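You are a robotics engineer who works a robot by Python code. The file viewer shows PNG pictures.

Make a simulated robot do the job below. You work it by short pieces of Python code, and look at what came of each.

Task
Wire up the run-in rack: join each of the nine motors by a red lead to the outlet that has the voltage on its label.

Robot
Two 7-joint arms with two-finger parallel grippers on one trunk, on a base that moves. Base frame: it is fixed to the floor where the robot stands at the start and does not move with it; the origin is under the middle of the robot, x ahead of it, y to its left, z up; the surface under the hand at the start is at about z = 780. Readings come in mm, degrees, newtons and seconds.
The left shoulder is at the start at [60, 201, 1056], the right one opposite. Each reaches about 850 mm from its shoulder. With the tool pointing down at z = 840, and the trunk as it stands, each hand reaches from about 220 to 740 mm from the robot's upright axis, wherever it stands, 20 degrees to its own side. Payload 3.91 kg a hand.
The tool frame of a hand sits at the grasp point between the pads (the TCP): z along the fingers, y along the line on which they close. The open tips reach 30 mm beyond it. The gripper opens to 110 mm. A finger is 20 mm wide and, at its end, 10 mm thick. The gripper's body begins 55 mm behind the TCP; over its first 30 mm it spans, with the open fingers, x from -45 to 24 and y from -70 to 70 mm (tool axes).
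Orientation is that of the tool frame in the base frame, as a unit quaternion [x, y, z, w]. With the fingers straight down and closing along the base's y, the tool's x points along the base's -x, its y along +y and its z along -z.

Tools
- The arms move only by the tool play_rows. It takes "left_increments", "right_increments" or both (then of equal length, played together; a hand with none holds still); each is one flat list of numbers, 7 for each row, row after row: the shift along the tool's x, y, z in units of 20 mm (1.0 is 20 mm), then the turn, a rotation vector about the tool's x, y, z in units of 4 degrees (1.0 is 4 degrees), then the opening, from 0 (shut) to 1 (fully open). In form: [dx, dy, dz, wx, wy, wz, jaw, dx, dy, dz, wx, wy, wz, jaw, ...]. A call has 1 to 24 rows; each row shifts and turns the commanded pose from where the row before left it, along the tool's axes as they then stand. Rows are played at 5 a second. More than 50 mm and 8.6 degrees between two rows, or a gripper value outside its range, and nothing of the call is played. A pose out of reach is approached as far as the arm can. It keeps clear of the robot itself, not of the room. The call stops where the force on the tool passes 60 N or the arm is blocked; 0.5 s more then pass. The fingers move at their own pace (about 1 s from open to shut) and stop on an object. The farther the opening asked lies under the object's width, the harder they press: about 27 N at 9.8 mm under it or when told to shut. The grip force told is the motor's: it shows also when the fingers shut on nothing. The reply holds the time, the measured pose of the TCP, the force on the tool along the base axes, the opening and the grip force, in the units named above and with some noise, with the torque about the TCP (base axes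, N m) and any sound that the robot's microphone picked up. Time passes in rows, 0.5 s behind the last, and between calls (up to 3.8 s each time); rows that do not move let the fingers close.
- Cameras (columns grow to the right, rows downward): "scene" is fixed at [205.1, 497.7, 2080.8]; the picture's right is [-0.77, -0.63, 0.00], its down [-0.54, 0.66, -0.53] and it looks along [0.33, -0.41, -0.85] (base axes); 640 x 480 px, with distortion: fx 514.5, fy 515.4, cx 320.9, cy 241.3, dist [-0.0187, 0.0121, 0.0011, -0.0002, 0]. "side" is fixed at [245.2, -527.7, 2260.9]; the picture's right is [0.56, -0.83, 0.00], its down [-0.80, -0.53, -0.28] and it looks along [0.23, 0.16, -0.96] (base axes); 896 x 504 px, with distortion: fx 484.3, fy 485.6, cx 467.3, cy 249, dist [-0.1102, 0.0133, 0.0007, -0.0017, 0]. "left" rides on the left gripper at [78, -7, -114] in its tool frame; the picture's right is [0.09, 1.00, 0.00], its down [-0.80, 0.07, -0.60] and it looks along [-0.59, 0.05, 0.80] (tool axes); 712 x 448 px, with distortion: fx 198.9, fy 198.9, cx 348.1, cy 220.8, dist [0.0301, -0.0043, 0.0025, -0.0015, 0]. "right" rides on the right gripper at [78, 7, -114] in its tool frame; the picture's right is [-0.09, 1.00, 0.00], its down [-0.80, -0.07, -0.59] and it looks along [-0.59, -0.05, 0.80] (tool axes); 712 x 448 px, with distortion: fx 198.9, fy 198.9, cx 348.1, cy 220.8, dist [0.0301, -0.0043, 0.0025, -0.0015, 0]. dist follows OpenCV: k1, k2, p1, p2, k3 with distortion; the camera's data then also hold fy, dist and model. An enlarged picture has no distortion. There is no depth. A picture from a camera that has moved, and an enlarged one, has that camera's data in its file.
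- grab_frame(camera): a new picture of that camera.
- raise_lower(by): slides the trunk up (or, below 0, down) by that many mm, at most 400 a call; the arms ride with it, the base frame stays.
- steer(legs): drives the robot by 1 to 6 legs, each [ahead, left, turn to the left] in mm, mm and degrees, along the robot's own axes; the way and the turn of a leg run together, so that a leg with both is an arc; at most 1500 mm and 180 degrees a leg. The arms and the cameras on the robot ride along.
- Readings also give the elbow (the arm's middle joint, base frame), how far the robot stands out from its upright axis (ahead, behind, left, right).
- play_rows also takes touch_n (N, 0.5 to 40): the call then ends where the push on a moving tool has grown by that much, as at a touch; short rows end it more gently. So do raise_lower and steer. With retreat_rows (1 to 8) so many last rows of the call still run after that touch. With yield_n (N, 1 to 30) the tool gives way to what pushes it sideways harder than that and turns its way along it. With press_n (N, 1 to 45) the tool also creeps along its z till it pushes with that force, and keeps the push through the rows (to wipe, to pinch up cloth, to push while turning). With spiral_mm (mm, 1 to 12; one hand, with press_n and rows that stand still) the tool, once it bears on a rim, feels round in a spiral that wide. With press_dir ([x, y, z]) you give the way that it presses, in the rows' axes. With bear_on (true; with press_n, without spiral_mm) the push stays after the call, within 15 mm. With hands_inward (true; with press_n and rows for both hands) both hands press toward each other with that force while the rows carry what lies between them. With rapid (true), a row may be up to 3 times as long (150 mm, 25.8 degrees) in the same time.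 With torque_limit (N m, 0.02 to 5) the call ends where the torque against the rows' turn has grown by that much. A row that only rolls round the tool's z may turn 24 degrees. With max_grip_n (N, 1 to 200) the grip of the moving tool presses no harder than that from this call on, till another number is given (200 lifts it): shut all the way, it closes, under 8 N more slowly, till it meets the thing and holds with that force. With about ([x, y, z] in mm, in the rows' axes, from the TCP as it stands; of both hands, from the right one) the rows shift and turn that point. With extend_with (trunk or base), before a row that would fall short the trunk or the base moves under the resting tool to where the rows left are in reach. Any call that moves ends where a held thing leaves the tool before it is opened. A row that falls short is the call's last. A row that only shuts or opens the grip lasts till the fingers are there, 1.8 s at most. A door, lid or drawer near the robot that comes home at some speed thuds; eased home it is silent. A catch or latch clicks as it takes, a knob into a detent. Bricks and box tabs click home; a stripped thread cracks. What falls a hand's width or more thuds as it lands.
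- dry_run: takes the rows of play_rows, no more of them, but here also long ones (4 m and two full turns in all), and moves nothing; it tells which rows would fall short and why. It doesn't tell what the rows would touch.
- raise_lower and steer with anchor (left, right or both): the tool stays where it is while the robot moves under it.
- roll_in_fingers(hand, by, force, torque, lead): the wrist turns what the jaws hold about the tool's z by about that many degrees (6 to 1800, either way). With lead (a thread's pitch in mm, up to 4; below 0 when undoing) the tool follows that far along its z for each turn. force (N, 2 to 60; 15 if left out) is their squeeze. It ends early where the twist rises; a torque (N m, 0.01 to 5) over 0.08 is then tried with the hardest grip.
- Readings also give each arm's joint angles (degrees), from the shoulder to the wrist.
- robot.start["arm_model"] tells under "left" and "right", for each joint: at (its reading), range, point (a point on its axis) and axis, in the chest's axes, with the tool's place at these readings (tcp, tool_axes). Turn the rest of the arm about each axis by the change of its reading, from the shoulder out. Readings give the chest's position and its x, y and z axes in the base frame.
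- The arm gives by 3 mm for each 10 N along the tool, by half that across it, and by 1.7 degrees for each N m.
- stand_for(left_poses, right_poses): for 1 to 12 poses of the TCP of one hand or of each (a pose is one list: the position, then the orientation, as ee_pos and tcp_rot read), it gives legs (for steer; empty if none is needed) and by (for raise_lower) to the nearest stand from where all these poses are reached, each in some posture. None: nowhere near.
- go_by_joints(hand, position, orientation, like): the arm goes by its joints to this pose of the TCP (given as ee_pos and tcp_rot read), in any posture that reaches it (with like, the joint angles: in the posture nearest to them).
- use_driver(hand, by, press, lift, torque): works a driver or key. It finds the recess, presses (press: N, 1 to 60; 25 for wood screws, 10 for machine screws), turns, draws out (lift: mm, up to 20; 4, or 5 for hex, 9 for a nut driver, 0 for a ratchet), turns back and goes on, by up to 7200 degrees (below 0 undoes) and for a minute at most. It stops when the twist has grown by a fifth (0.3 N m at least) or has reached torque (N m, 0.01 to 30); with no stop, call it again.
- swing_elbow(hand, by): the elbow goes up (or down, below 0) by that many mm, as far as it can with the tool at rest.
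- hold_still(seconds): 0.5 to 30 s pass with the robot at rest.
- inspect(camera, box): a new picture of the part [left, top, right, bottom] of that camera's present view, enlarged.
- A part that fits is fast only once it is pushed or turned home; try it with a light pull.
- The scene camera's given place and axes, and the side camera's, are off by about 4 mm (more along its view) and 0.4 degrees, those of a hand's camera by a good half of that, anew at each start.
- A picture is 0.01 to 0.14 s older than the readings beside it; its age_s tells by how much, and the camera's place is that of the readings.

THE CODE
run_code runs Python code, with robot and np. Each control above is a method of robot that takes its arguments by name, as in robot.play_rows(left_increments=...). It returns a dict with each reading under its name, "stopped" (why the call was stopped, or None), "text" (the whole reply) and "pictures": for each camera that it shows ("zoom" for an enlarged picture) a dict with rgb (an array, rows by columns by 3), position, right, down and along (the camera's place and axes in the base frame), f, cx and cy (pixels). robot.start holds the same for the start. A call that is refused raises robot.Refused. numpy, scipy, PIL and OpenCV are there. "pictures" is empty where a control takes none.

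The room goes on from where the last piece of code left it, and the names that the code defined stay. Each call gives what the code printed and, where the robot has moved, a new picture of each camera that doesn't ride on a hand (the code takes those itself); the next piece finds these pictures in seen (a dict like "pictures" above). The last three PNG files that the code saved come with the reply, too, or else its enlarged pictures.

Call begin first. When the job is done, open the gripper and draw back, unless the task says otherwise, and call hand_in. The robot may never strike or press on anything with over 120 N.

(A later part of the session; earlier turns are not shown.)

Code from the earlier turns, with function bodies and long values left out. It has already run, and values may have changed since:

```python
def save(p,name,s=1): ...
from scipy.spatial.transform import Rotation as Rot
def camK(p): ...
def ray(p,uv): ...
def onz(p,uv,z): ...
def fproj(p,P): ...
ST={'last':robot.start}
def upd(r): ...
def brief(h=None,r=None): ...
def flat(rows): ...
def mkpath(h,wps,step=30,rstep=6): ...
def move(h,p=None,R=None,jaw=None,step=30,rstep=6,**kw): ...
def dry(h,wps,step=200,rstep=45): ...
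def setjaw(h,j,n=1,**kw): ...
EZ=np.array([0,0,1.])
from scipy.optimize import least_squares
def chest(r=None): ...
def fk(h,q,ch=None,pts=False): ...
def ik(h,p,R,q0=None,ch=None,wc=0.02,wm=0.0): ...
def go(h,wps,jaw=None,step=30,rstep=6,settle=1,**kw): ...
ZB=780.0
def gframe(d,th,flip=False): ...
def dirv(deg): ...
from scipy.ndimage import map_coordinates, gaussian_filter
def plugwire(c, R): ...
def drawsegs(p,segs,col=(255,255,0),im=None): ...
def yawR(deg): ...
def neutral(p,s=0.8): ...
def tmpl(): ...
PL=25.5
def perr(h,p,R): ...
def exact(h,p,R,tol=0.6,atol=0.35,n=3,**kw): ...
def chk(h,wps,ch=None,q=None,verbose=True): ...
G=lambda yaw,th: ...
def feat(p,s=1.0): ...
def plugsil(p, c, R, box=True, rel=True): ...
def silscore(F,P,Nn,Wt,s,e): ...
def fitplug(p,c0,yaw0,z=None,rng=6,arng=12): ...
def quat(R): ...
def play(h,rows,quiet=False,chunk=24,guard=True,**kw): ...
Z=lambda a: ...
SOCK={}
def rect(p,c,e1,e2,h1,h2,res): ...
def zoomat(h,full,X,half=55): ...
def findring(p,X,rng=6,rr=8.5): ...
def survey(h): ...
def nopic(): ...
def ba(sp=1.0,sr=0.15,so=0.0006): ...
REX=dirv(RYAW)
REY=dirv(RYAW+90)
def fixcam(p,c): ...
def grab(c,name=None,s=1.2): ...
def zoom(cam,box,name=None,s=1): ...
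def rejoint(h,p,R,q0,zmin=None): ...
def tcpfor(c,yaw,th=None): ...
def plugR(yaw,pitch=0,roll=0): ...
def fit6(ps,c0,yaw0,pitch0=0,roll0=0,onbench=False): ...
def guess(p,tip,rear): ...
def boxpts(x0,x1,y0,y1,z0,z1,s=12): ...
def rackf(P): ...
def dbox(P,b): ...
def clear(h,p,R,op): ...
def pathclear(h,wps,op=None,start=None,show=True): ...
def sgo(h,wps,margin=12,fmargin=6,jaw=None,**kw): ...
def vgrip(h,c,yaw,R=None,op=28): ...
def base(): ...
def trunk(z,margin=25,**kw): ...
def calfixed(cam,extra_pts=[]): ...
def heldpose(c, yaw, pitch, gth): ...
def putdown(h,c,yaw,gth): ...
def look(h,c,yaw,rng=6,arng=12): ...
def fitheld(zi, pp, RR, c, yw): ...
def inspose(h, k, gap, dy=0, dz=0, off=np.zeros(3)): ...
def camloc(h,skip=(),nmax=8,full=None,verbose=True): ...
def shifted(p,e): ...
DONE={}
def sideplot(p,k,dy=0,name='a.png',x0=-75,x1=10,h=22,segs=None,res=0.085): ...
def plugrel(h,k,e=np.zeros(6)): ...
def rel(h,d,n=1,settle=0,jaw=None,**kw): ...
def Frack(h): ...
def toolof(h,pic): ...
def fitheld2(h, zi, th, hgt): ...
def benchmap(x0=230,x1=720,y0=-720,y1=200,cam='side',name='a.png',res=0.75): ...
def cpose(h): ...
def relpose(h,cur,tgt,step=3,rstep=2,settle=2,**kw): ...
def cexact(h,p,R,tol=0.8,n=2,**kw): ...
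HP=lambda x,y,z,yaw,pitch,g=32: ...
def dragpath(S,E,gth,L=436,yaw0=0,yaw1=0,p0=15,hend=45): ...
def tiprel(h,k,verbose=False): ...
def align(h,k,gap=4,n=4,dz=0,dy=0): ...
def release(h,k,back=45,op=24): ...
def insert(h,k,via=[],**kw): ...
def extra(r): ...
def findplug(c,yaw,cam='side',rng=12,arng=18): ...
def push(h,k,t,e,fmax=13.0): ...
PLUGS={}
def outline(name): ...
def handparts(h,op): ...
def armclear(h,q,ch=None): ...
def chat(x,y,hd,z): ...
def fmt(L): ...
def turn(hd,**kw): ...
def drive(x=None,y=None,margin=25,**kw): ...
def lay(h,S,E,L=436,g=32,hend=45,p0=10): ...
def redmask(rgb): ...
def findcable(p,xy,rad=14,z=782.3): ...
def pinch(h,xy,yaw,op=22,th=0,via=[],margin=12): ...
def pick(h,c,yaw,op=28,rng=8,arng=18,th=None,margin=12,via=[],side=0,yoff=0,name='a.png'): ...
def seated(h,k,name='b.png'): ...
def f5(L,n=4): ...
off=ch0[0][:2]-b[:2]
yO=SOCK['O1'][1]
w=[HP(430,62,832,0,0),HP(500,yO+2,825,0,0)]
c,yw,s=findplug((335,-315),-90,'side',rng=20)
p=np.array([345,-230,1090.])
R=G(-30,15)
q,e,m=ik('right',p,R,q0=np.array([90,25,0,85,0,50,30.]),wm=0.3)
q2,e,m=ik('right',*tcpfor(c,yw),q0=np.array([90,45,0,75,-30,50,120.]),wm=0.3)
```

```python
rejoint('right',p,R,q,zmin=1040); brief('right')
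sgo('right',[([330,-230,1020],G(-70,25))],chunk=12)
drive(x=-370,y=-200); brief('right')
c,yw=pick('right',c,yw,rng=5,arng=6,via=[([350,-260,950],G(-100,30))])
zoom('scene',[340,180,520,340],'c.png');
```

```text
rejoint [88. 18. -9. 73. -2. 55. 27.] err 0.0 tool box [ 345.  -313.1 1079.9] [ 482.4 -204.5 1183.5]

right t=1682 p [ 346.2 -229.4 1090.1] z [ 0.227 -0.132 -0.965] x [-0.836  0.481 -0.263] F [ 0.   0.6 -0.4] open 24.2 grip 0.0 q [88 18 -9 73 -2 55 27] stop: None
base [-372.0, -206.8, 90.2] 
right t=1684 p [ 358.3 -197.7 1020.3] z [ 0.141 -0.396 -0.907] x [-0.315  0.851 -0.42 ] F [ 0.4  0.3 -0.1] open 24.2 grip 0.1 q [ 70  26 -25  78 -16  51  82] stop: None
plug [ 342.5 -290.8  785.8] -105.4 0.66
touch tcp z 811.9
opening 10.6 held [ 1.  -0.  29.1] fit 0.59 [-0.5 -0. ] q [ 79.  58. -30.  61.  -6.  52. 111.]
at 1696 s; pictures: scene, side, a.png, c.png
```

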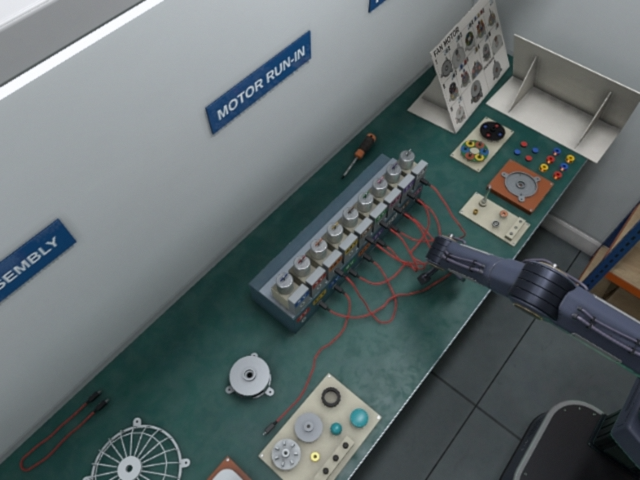

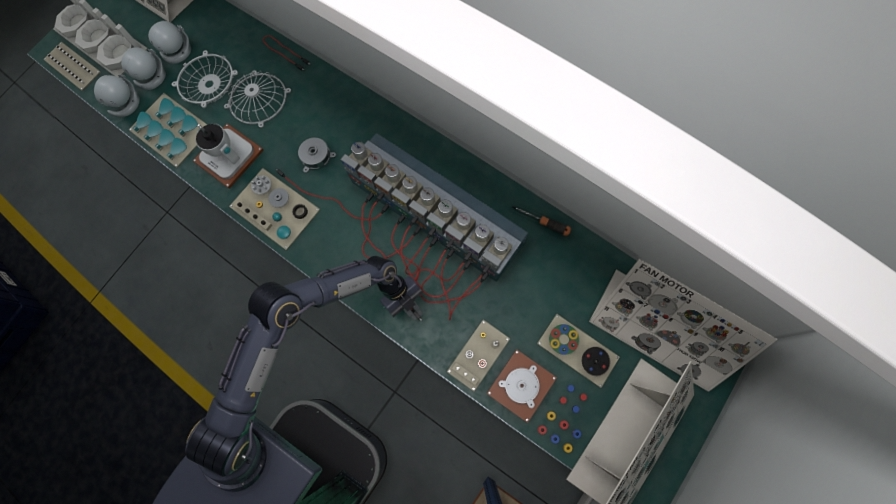

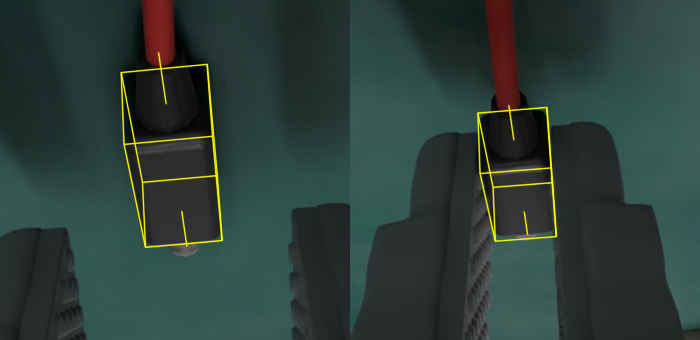

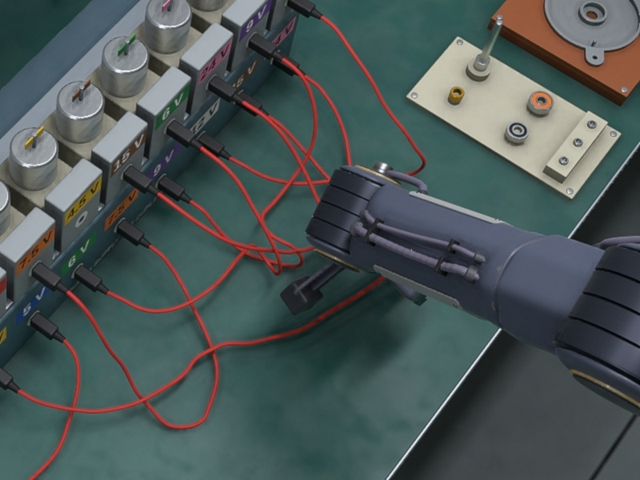

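```python
wps=[HP(340,-268,865,-98,0),HP(335,-215,935,-55,0)]
sgo('right',wps,step=16,rstep=4,chunk=12)
drive(x=-335,y=-90); brief('right')
yM=SOCK['M3'][1]
wps=[HP(380,yM-10,958,-12,0),HP(415,yM,950,0,0),HP(470,yM,925,0,0)]
chk('right',wps); sgo('right',wps,step=16,rstep=4,chunk=12); brief('right')
grab('right','b.png');
```

```text
base [-334.4, -86.9, 90.4] 
right t=1702 p [364.3 -86.8 960.1] z [ 0.3   -0.439 -0.847] x [-0.489  0.691 -0.532] F [0.1 0.5 0. ] open 10.6 grip 27.4 q [ 61  29 -35  96 -29  26  86] stop: None
margin 14 at 3/6 [115.  23.  23.  98. -19.   9.  10.] end [106.  32.  14.  85.  -8.  12.  -0.]
right t=1708 p [455.3 -74.8 950.4] z [ 0.529  0.001 -0.849] x [-0.849  0.002 -0.529] F [0.  0.5 0.6] open 10.6 grip 26.9 q [113  33  25  84 -29  14  17] stop: None
at 1708 s; pictures: scene, side, b.png
```

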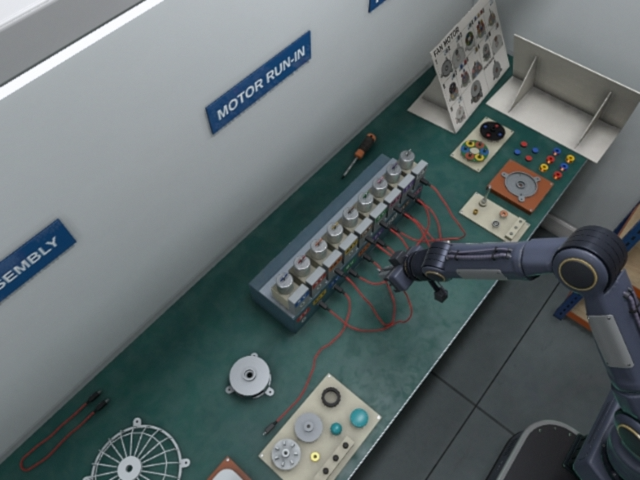

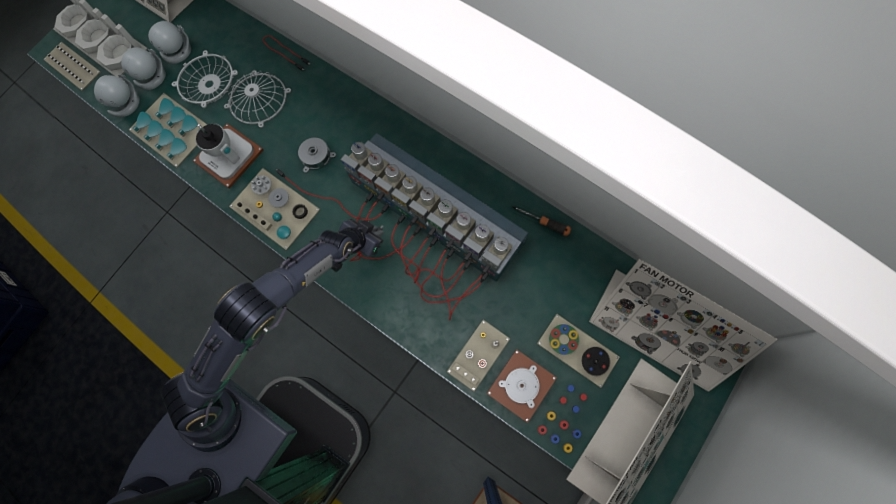

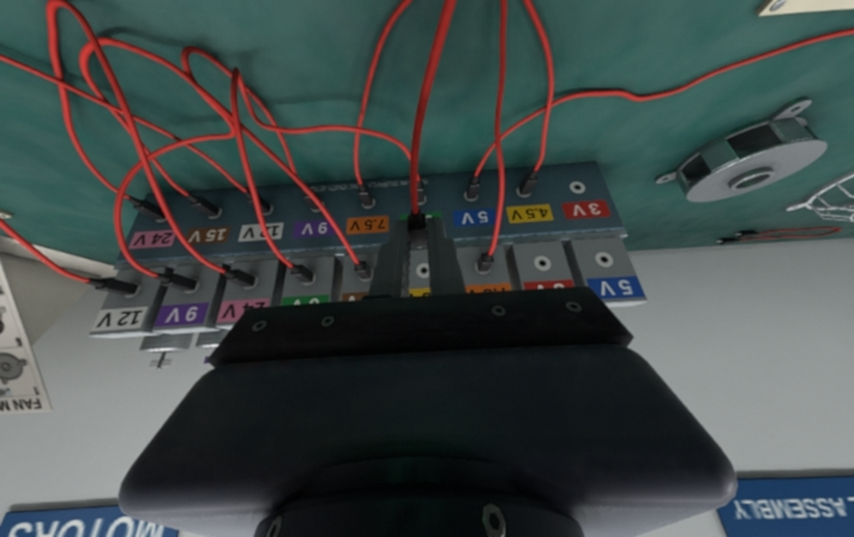

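```python
insert('right','M3'); brief('right')
sgo('right',[([480,yM,1040],G(0,20)),([470,60,1100],G(-20,25))],chunk=12); brief('right')
benchmap(y0=-480,y1=400,name='a.png',cam='side');
```

```text
tip [-9.8  0.7  0.1] ang [-0.1  0.3] rings 3
  tip [-3.6 -0.2  0.1] ang [-0.  -0.1] rings 3
  push 3.4:-1,-1,-0 4.1:-3,-1,-1 4.2:-5,-1,-3 4.2:-5,-1,-3 5.7:-8,-1,-4 5.9:-8,-1,-2 6.9:-10,-1,-2 SNAP 8.4:-8,-2,-2 10.5:-9,-2,-2 10.5:-11,-2,-2 9.1:-14,-1,-1
  pull test [ 3.8  1.5 -3.9]
right t=1732 p [524.9 -73.  978.6] z [ 0.529 -0.011 -0.849] x [-0.848  0.024 -0.529] F [ 0.2 -0.5 -0.3] open 23.9 grip 0.0 q [110  40  28  64 -28  29  14] stop: None
right t=1735 p [ 469.7   60.5 1098.6] z [ 0.393 -0.145 -0.908] x [-0.857  0.301 -0.419] F [ 0.2 -0.7 -0.1] open 23.9 grip 0.1 q [ 89  26  22  63 -36  56  50] stop: None
at 1735 s; pictures: scene, side, b.png, a.png
```

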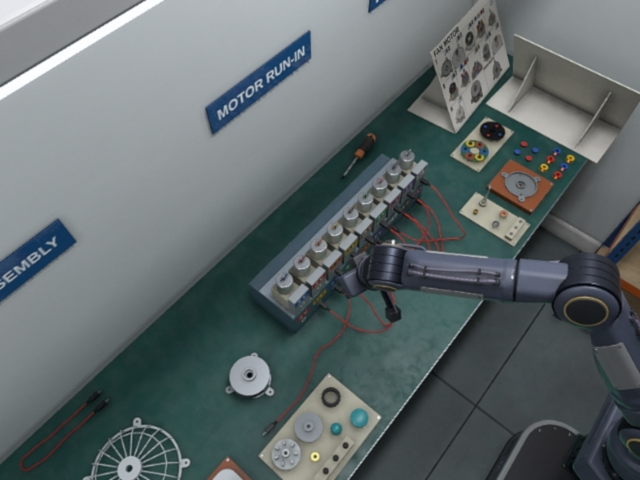

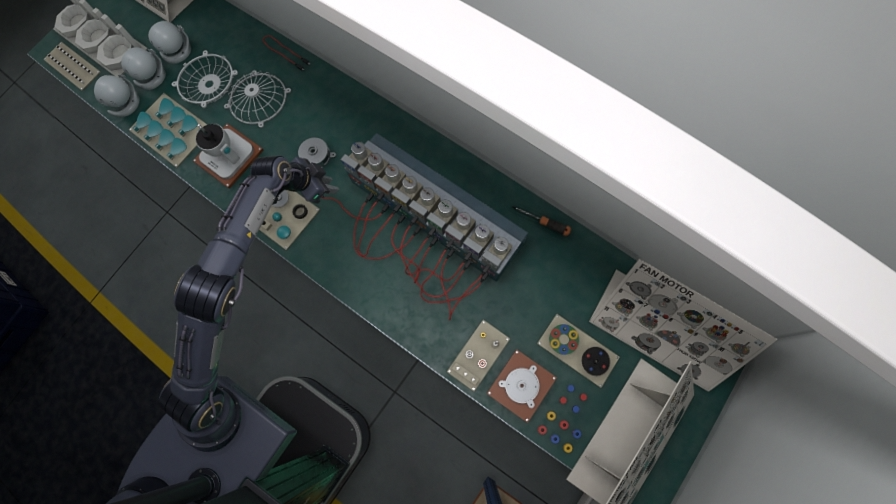

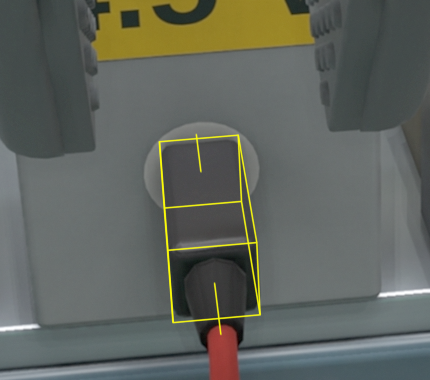

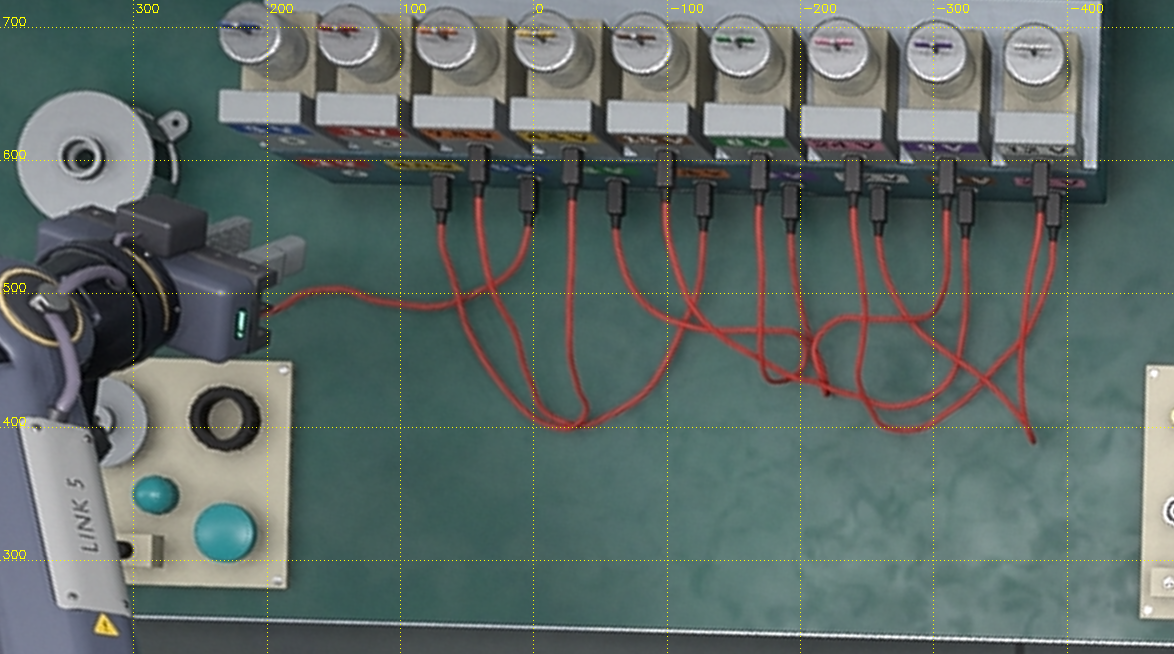

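```python
f2=grab('side')
for uv in [(0,260),(35,300),(55,320),(0,200),(150,370)]: print(uv,onz(f2,uv,0),onz(f2,uv,300))
benchmap(x0=230,x1=930,y0=380,y1=1250,cam='side',name='a.png',res=0.9)
zoom('side',[0,0,330,360],'b.png')
c,yw,s=findplug(PLUGS['A2'][0],-93.6,'scene')
p,R=tcpfor(c,yw+5)
q0=np.array([85,58,2,53,-38,50,100.])
for bx in (15,22):
  for by in (560,640,700):
        ch=chat(bx+off[0],by+off[1],90,1139)
        q,e,m=ik('right',p,R,q0=q0,ch=ch,wm=0.3)
        print('A',bx,by,np.round(q),'e %.1f m %.0f'%(e,m),fmt(armclear('right',q,ch)))
print(f5(clear('right',p,R,26)))
```

```text
(0, 260) [-647.7 1873.9    0. ] [-528.8 1554.9  300. ]
(35, 300) [-666.4 1521.9    0. ] [-545.1 1249.6  300. ]
(55, 320) [-668.3 1346.2    0. ] [-546.7 1097.3  300. ]
(0, 200) [-419.8 2155.9    0. ] [-331.2 1799.4  300. ]
(150, 370) [-538.   746.9    0. ] [-433.8  577.5  300. ]
  scene sees [837.8 598.6 785.8] -93.6 0.68
A 15 560 [ 81.  76.  -0.  17. -36.  75. 109.] e 0.0 m 15 forearm/wall 34, upper/fan head 70
A 15 640 [ 88.  72.  -1.  25. -35.  68. 105.] e 0.0 m 23 forearm/wall 34, upper/fan head 101
A 15 700 [ 93.  72.  -0.  24. -34.  65. 101.] e 0.0 m 22 forearm/wall 34, forearm/guard1 114
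A 22 560 [ 81.  73.  -1.  24. -36.  72. 111.] e 0.0 m 22 forearm/wall 34, upper/fan head 84
A 22 640 [ 88.  70.  -2.  30. -35.  65. 107.] e 0.0 m 28 forearm/wall 34, upper/fan head 108
A 22 700 [ 93.  70.  -1.  29. -34.  63. 102.] e 0.0 m 27 forearm/wall 34, forearm/guard1 115
body/wall 17, wrist/wall 24, body/guard1 30, finger/wall 44
at 1735 s; pictures: a.png, b.png
```

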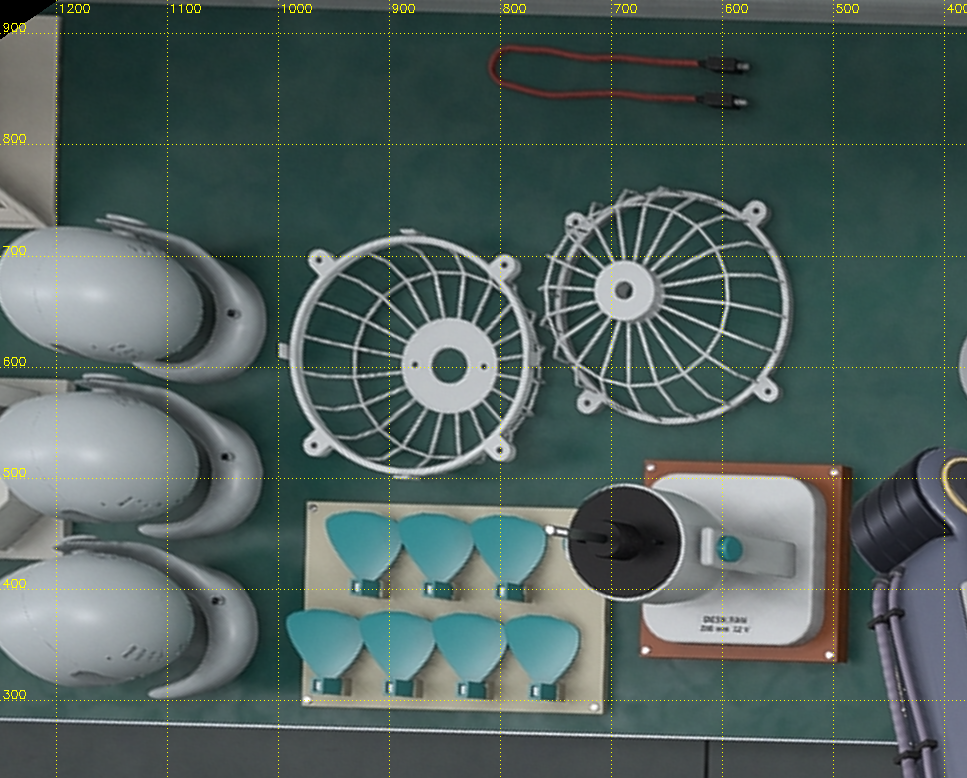

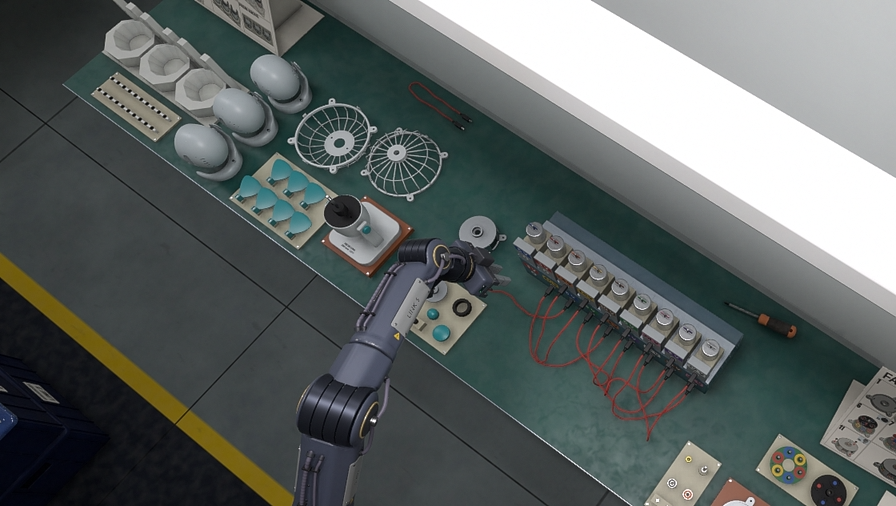

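```python
drive(y=250); drive(x=-80)
wps=[([715,300,1100],G(-55,30)),([715,270,1100],G(-88,32))]; chk('right',wps); sgo('right',wps,chunk=12); brief('right')
drive(y=640); drive(x=20); brief('right')
sgo('right',[tcpfor(c+[0,0,170],yw+6)],jaw=26/110,step=15); brief('right')
print(fmt(armclear('right',ST['last']['right_joint angles'])), chest()[0])
sgo('right',[tcpfor(c+[0,0,90],yw+6)],step=15); brief('right')
q,e,m=ik('right',*tcpfor(c,yw+6)); print(np.round(q),e,fmt(armclear('right',q)))
grab('right','a.png');
```

```text
base [-335.5, 247.1, 90.4] 
base [-80.7, 245.3, 90.4] 
margin 30 at 5/6 [ 80.  37.  -5.  42. -31.  85.  98.] end [ 80.  37.  -5.  42. -31.  85.  98.]
right t=1743 p [ 714.5  270.1 1100.6] z [ 0.016 -0.527 -0.85 ] x [-0.034  0.849 -0.528] F [ 0.1  0.3 -0.3] open 23.9 grip 0.1 q [ 84  37   4  41 -37  87 100] stop: None
base [-78.4, 638.8, 90.5] 
base [16.5, 638.1, 90.6] 
right t=1748 p [ 813.7  667.6 1100.1] z [ 0.018 -0.528 -0.849] x [-0.039  0.848 -0.529] F [-0.5  0.1  0.5] open 23.9 grip 0.1 q [ 84  37   4  42 -38  87 100] stop: None
right t=1753 p [836.  612.7 982. ] z [ 0.022 -0.525 -0.851] x [-0.038  0.85  -0.525] F [ 0.5  0.  -0.1] open 26.2 grip 0.0 q [ 90  49   2  40 -36  74 100] stop: None
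forearm/wall 35, upper/fan head 138 [  22.   639.5 1136.8]
right t=1757 p [838.9 615.1 903.8] z [ 0.027 -0.532 -0.846] x [-0.033  0.845 -0.533] F [-0.7  0.5  0.6] open 26.2 grip 0.0 q [ 90  57   3  38 -38  69 105] stop: None
[ 89.  70.   2.  30. -39.  66. 107.] 0.00018996836153562828 forearm/wall 36, upper/fan head 105
at 1757 s; pictures: scene, side, a.png
```

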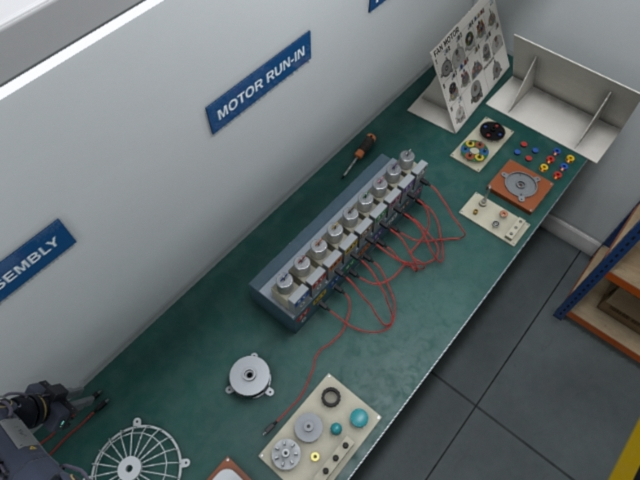

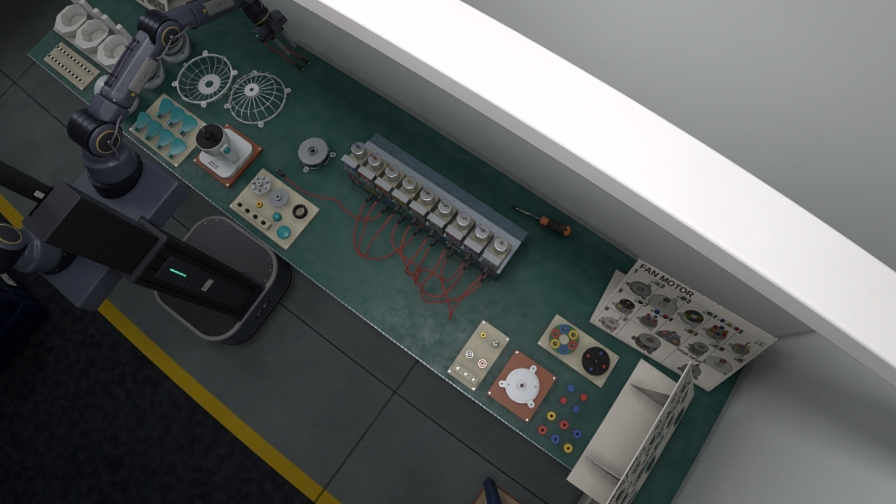

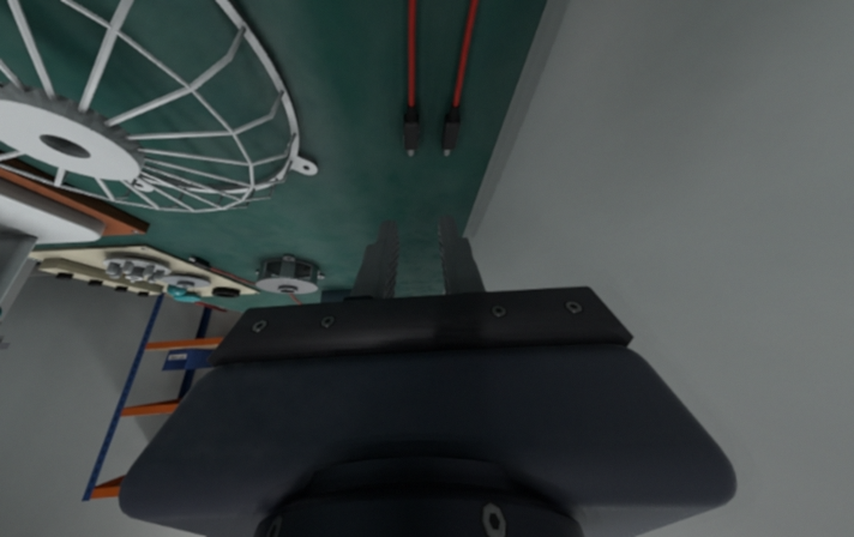

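```python
c,yw=pick('right',c,yw,op=26,rng=5,arng=5,yoff=6,margin=11)
wps=[HP(835,590,900,-86,0),HP(826,585,1020,-70,0),HP(826,580,1120,-42,0),HP(830,578,1220,-15,2),HP(834,578,1312,0,6)]
chk('right',wps); sgo('right',wps,step=12,rstep=4,chunk=10); brief('right')
upd(robot.hold_still(seconds=4))
zoom('side',[180,0,380,160],'c.png');
```

```text
plug [838.5 598.9 785.8] -93.8 0.61
touch tcp z 810.6
opening 11.2 held [-0.4 -0.1 30. ] fit 0.59 [ 1.2 -0.1] q [ 89.  67.   1.  31. -37.  67. 106.]
margin 30 at 10/11 [ 99.  14. -21.  44.  29.  69. -23.] end [ 99.  14. -21.  44.  29.  69. -23.]
right t=1792 p [ 815.4  572.3 1334.3] z [ 0.618  0.003 -0.786] x [-0.786  0.003 -0.618] F [0.2 0.4 0.5] open 11.1 grip 27.2 q [115  14   3  44  20  68 -20] stop: None
at 1796 s; pictures: scene, side, a.png, c.png
```

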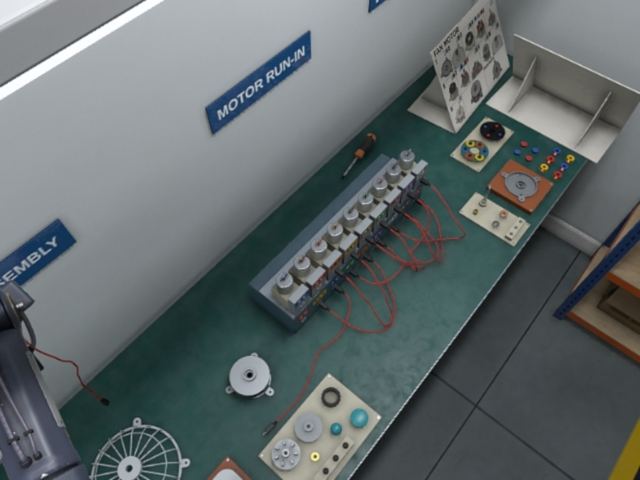

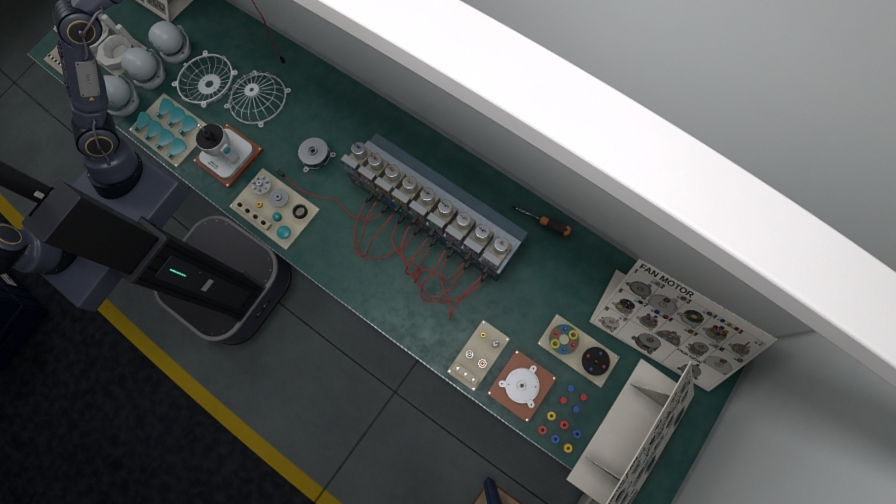

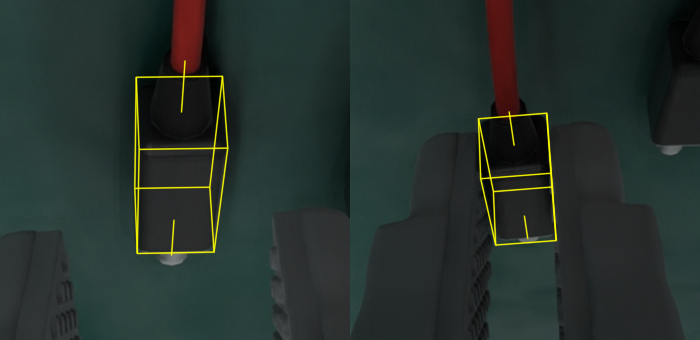

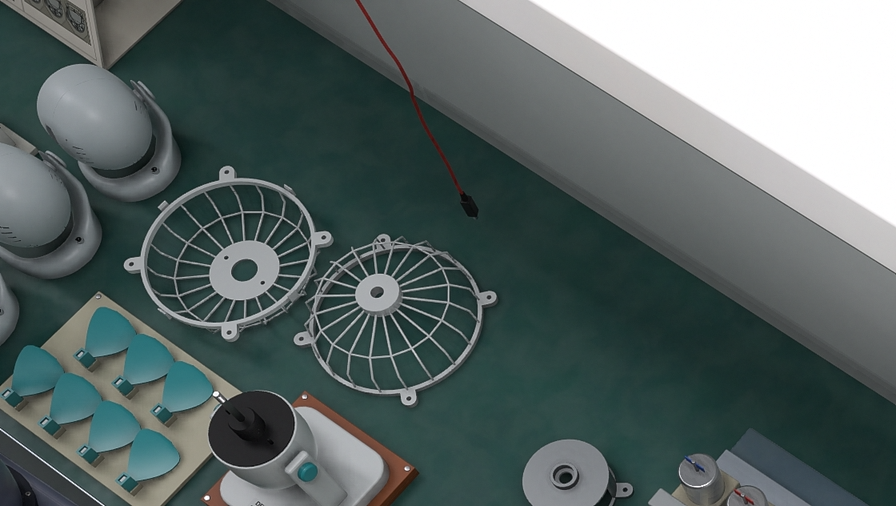

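```python
drive(y=465); drive(x=-290,y=440); drive(x=-440,y=330); drive(y=-265); brief('right')
upd(robot.hold_still(seconds=10))
S=(376,-335); E=(385,118)
w=[HP(S[0],S[1],ZB+436+45,0,10)]+dragpath(S,E,32,p0=10)
chk('right',w); print(dry('right',w))
zoom('scene',[380,90,600,320],'c.png');
```

```text
base [18.5, 464.8, 90.9] 
base [-286.9, 444.2, 90.8] 
base [-441.1, 327.8, 90.9] 
base [-443.4, -269.8, 90.1] 
right t=1806 p [ 351.8 -343.3 1335. ] z [ 0.618 -0.002 -0.786] x [-0.786  0.012 -0.618] F [ 0.5  0.5 -0.4] open 11.1 grip 27.8 q [115  13   3  44  20  68 -20] stop: None
margin 25 at 0/16 [104.  10.  -9.  60.  26.  52. -26.] end [ 49.  66. -25.  40. -14.  33.  48.]
every row is in reach
at 1817 s; pictures: scene, side, c.png
```

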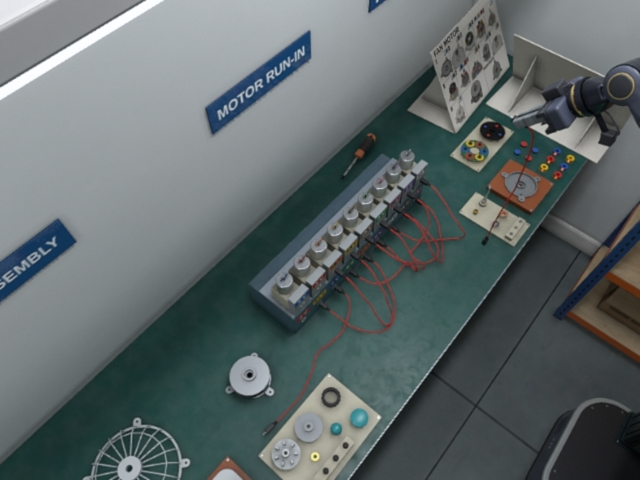

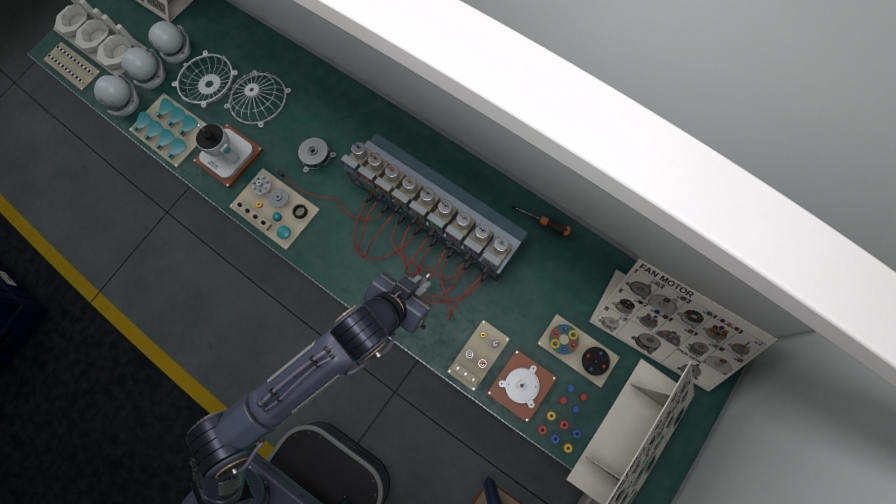

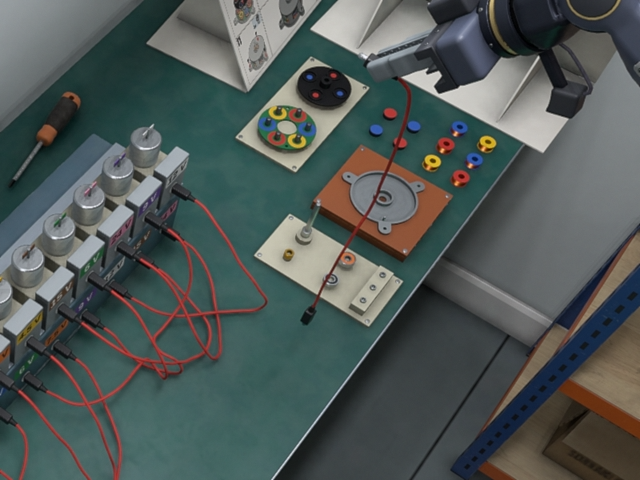

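```python
E=(385,110)
lay('right',S,E)
drive(y=150,anchor='right'); brief('right')
print(cpose('right')[0])
sgo('right',[HP(385,116,830,0,0)],step=10)
drive(x=-325,margin=12); brief('right')
benchmap(y0=-480,y1=400,name='a.png',cam='side'); grab('right','b.png');
```

```text
margin 26 at 0/15 [103.  10.  -9.  65.  27.  47. -28.] end [ 50.  65. -22.  42. -18.  32.  49.]
right t=1836 p [369.  108.6 854.7] z [ 0.534  0.001 -0.846] x [-0.846 -0.004 -0.534] F [ 0.8  0.1 -0.1] open 11.1 grip 26.9 q [ 56  62  -7  44 -39  34  59] stop: None
base [-441.1, 144.4, 90.0] 
right t=1844 p [368.6 101.4 853.4] z [ 0.529  0.004 -0.849] x [-0.849  0.001 -0.529] F [-0.1 -1.   0.1] open 11.1 grip 26.7 q [118  51  30  73 -42  11  18] stop: None
[368.3 101.1 854.3]
base [-327.8, 139.5, 90.2] 
right t=1848 p [487.7 116.5 854.2] z [ 0.527  0.004 -0.85 ] x [-0.85   0.001 -0.527] F [ 0.  -1.4 -0.7] open 11.1 grip 27.0 q [115  50  27  73 -41  11  21] stop: None
at 1848 s; pictures: scene, side, c.png, a.png, b.png
```

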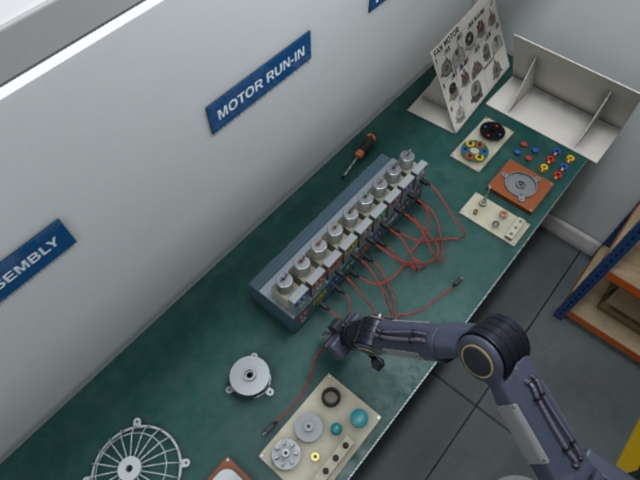

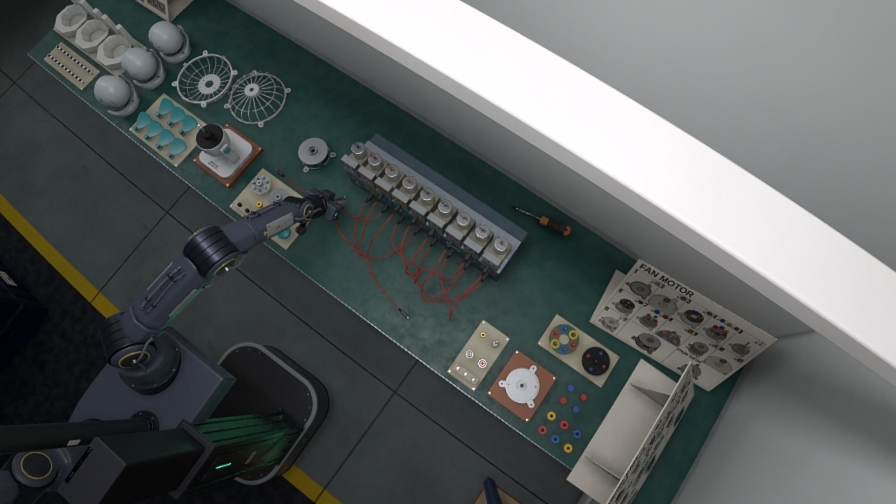

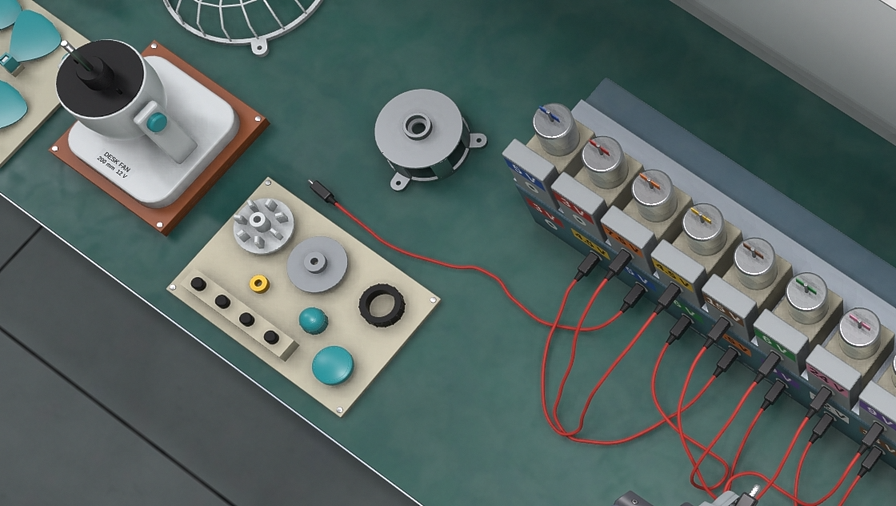

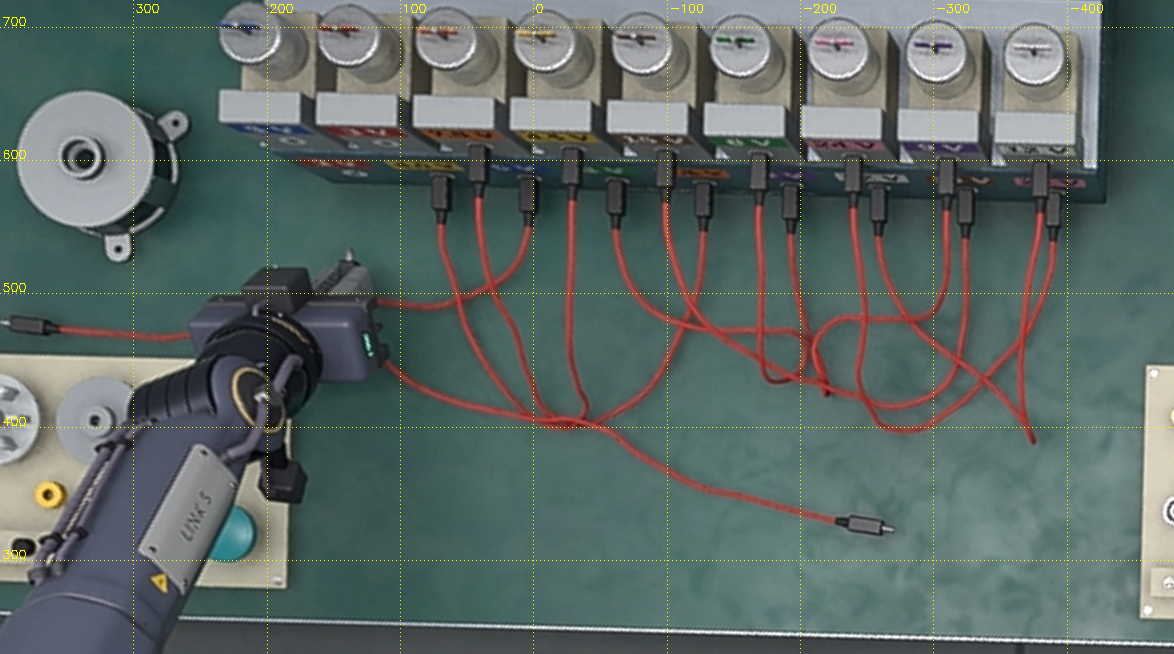

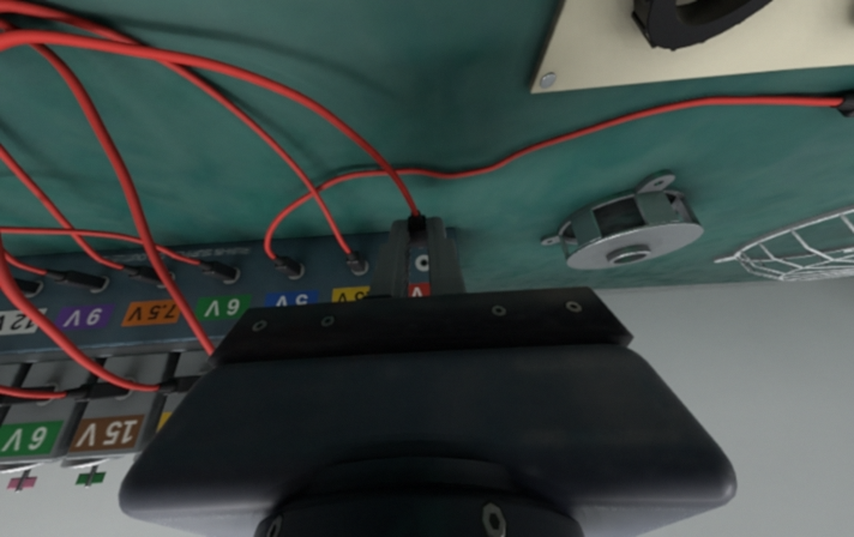

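```python
zoom('right',[250,170,450,290],'a.png');
```

```text
at 1848 s; pictures: a.png
```

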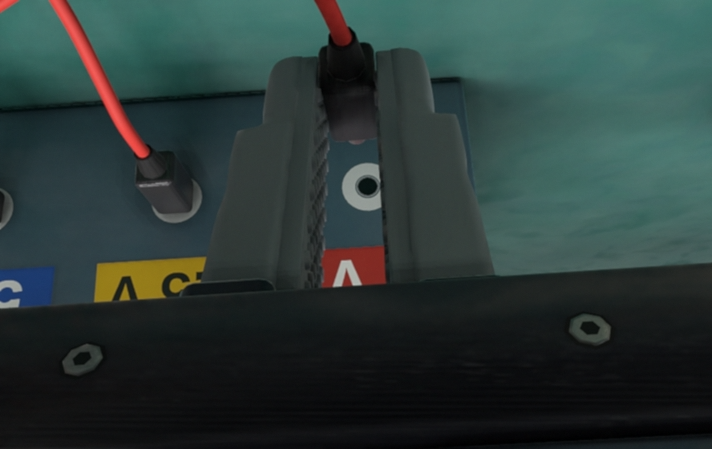

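```python
from scipy.spatial import ConvexHull
def findarc(p,X,rng=5,rr=8.5):
    res=0.15; h=rng+rr+3
    im=np.log(rect(p,X,-REY,-EZ,h,h,res).astype(np.float32).mean(2)+10); g=gaussian_filter(im,1.5)
    K,d,Rc,Cc=camK(p)
    P=np.array([X-REX*a+REY*b+EZ*c for a in (0,PL) for b in (-7.2,7.2) for c in (-7.2,7.2)]+[X-REX*60+REY*b+EZ*c for b in (-4,4) for c in (-12,3)])
    t=((X-Cc)@REX)/((P-Cc)@REX); Q=Cc+(P-Cc)*t[:,None]-X; Q=np.c_[-Q@REY,-Q[:,2]]
    H=ConvexHull(Q).equations
    A=np.radians(np.arange(0,360,5)); U=np.c_[np.cos(A),np.sin(A)]
    H0=ConvexHull(Q[[0,1,2,3]]*0.8+0*Q[0]).equations
    P2=np.array([X-REX*a+REY*b+EZ*c for a in (0,PL+8) for b in (-6.3,6.3) for c in (-6.3,6.3)])
    t=((X-Cc)@REX)/((P2-Cc)@REX); Q=Cc+(P2-Cc)*t[:,None]-X; H=ConvexHull(np.c_[-Q@REY,-Q[:,2]]).equations
    vis=((U*(rr-0.7))@H[:,:2].T+H[:,2]).max(1)>0; U=U[vis]
    if len(U)<14: return X,0,0,len(U)
    def val(c,r): xy=(c[...,None,:]+U*r+h)/res; return map_coordinates(g,[xy[...,1],xy[...,0]],order=1,mode='nearest')
    k=np.arange(-rng,rng+.01,0.2); C=np.stack(np.meshgrid(k,k),-1)
    sc=np.minimum(val(C,rr-0.45)-val(C,rr+0.45),0.5).mean(-1); j,i=np.unravel_index(sc.argmax(),sc.shape); c=C[j,i]
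    pts=[]
    for u_ in U:
        rs=np.arange(rr-1,rr+1,0.05); xy=(c+np.outer(rs,u_)+h)/res
        dd=-np.gradient(map_coordinates(g,[xy[:,1],xy[:,0]],order=3,mode='nearest',prefilter=False)); pts.append(c+rs[dd.argmax()]*u_)
    pts=np.array(pts); s=least_squares(lambda x:np.hypot(*(pts-x).T)-rr,c,loss='cauchy',f_scale=0.2)
    return X-REY*s.x[0]-EZ*s.x[1],sc.max(),np.mean(np.abs(s.fun)<0.3),len(U)
def camloc(h,skip=(),nmax=8,full=None,verbose=True):
    full=full or grab(h); K,d,Rc,Cc=camK(full); obs=[]
    ks=sorted(SOCK,key=lambda k:np.linalg.norm(SOCK[k]-Cc))
    def inview(X):
        uv=fproj(full,X)[0]; return (12<uv[0]<700 and 12<uv[1]<436) and not (95<uv[0]<620 and uv[1]>238)
    for k in ks:
        X=SOCK[k]
        if k in skip or k in DONE or not inview(X): continue
        z_=zoomat(h,full,X); Y,rad,cc,good=findring(z_,X)
        if cc>0.6 and good>0.8 and abs(rad-8.5)<0.5: obs.append((X,ray(z_,fproj(z_,Y)[0])[1],k,0.0003))
        if len(obs)>=nmax: break
    if len(obs)<3:
        for k in [k for k in ks if k in DONE and k not in skip and inview(SOCK[k])][:5]:
            X=SOCK[k]; z_=zoomat(h,full,X); Y,sc,good,n=findarc(z_,X)
            if verbose: print('  arc',k,np.round([(Y-X)@REY,(Y-X)[2],sc,good,n],2).tolist())
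            if sc>0.25 and good>0.7: obs.append((X,ray(z_,fproj(z_,Y)[0])[1],k+'a',0.0008))
    def f(e):
        Rr=Rot.from_rotvec(np.radians(e[3:])).as_matrix(); r_=[]
        for X,v_,k,sg in obs:
            dd=X-(Cc+e[:3]); r_+=list((dd/np.linalg.norm(dd)-Rr@v_)/sg)
        return np.r_[r_,e/[3,3,2,.15,.15,.3]]
    s=least_squares(f,np.zeros(6),loss='soft_l1',f_scale=2)
    if verbose: print('camloc',h,[o[2] for o in obs],np.round(s.x,2).tolist(),'res',np.round(np.abs(s.fun).max(),1))
    return s.x,len(obs)
def ringview(h,k,name='a.png'):
    full=grab(h); e,n=camloc(h,skip=(k,),full=full)
    z=shifted(zoomat(h,full,SOCK[k],40),e); A=np.radians(np.arange(0,361,15)); segs=[]
    for r_ in (8.5,3.2):
        P=SOCK[k]+r_*(np.outer(np.cos(A),REY)+np.outer(np.sin(A),EZ)); segs+=[(P[i],P[i+1]) for i in range(len(P)-1)]
    save(drawsegs(z,np.array(segs)),name)
sgo('right',[inspose('right','O0',25)],step=10,settle=3)
ringview('right','O0'); print(tiprel('right','O0')[:2])
```

```text
arc O1 [-0.0, 0.0, 0.49, 1.0, 30.0]
  arc O2 [-0.0, 0.0, 0.5, 1.0, 30.0]
  arc O3 [-0.18, -0.26, 0.5, 1.0, 30.0]
  arc M4 [-0.33, -0.26, 0.2, 0.9, 42.0]
  arc O4 [-0.37, -0.32, 0.5, 1.0, 30.0]
camloc right ['O1a', 'O2a', 'O3a', 'O4a'] [-0.18, -0.21, -0.03, -0.05, 0.0, 0.09] res 0.4
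(array([-27.3,  -0.3,   1.3]), array([ 0.2, -0.2]))
at 1849 s; pictures: scene, side, a.png
```

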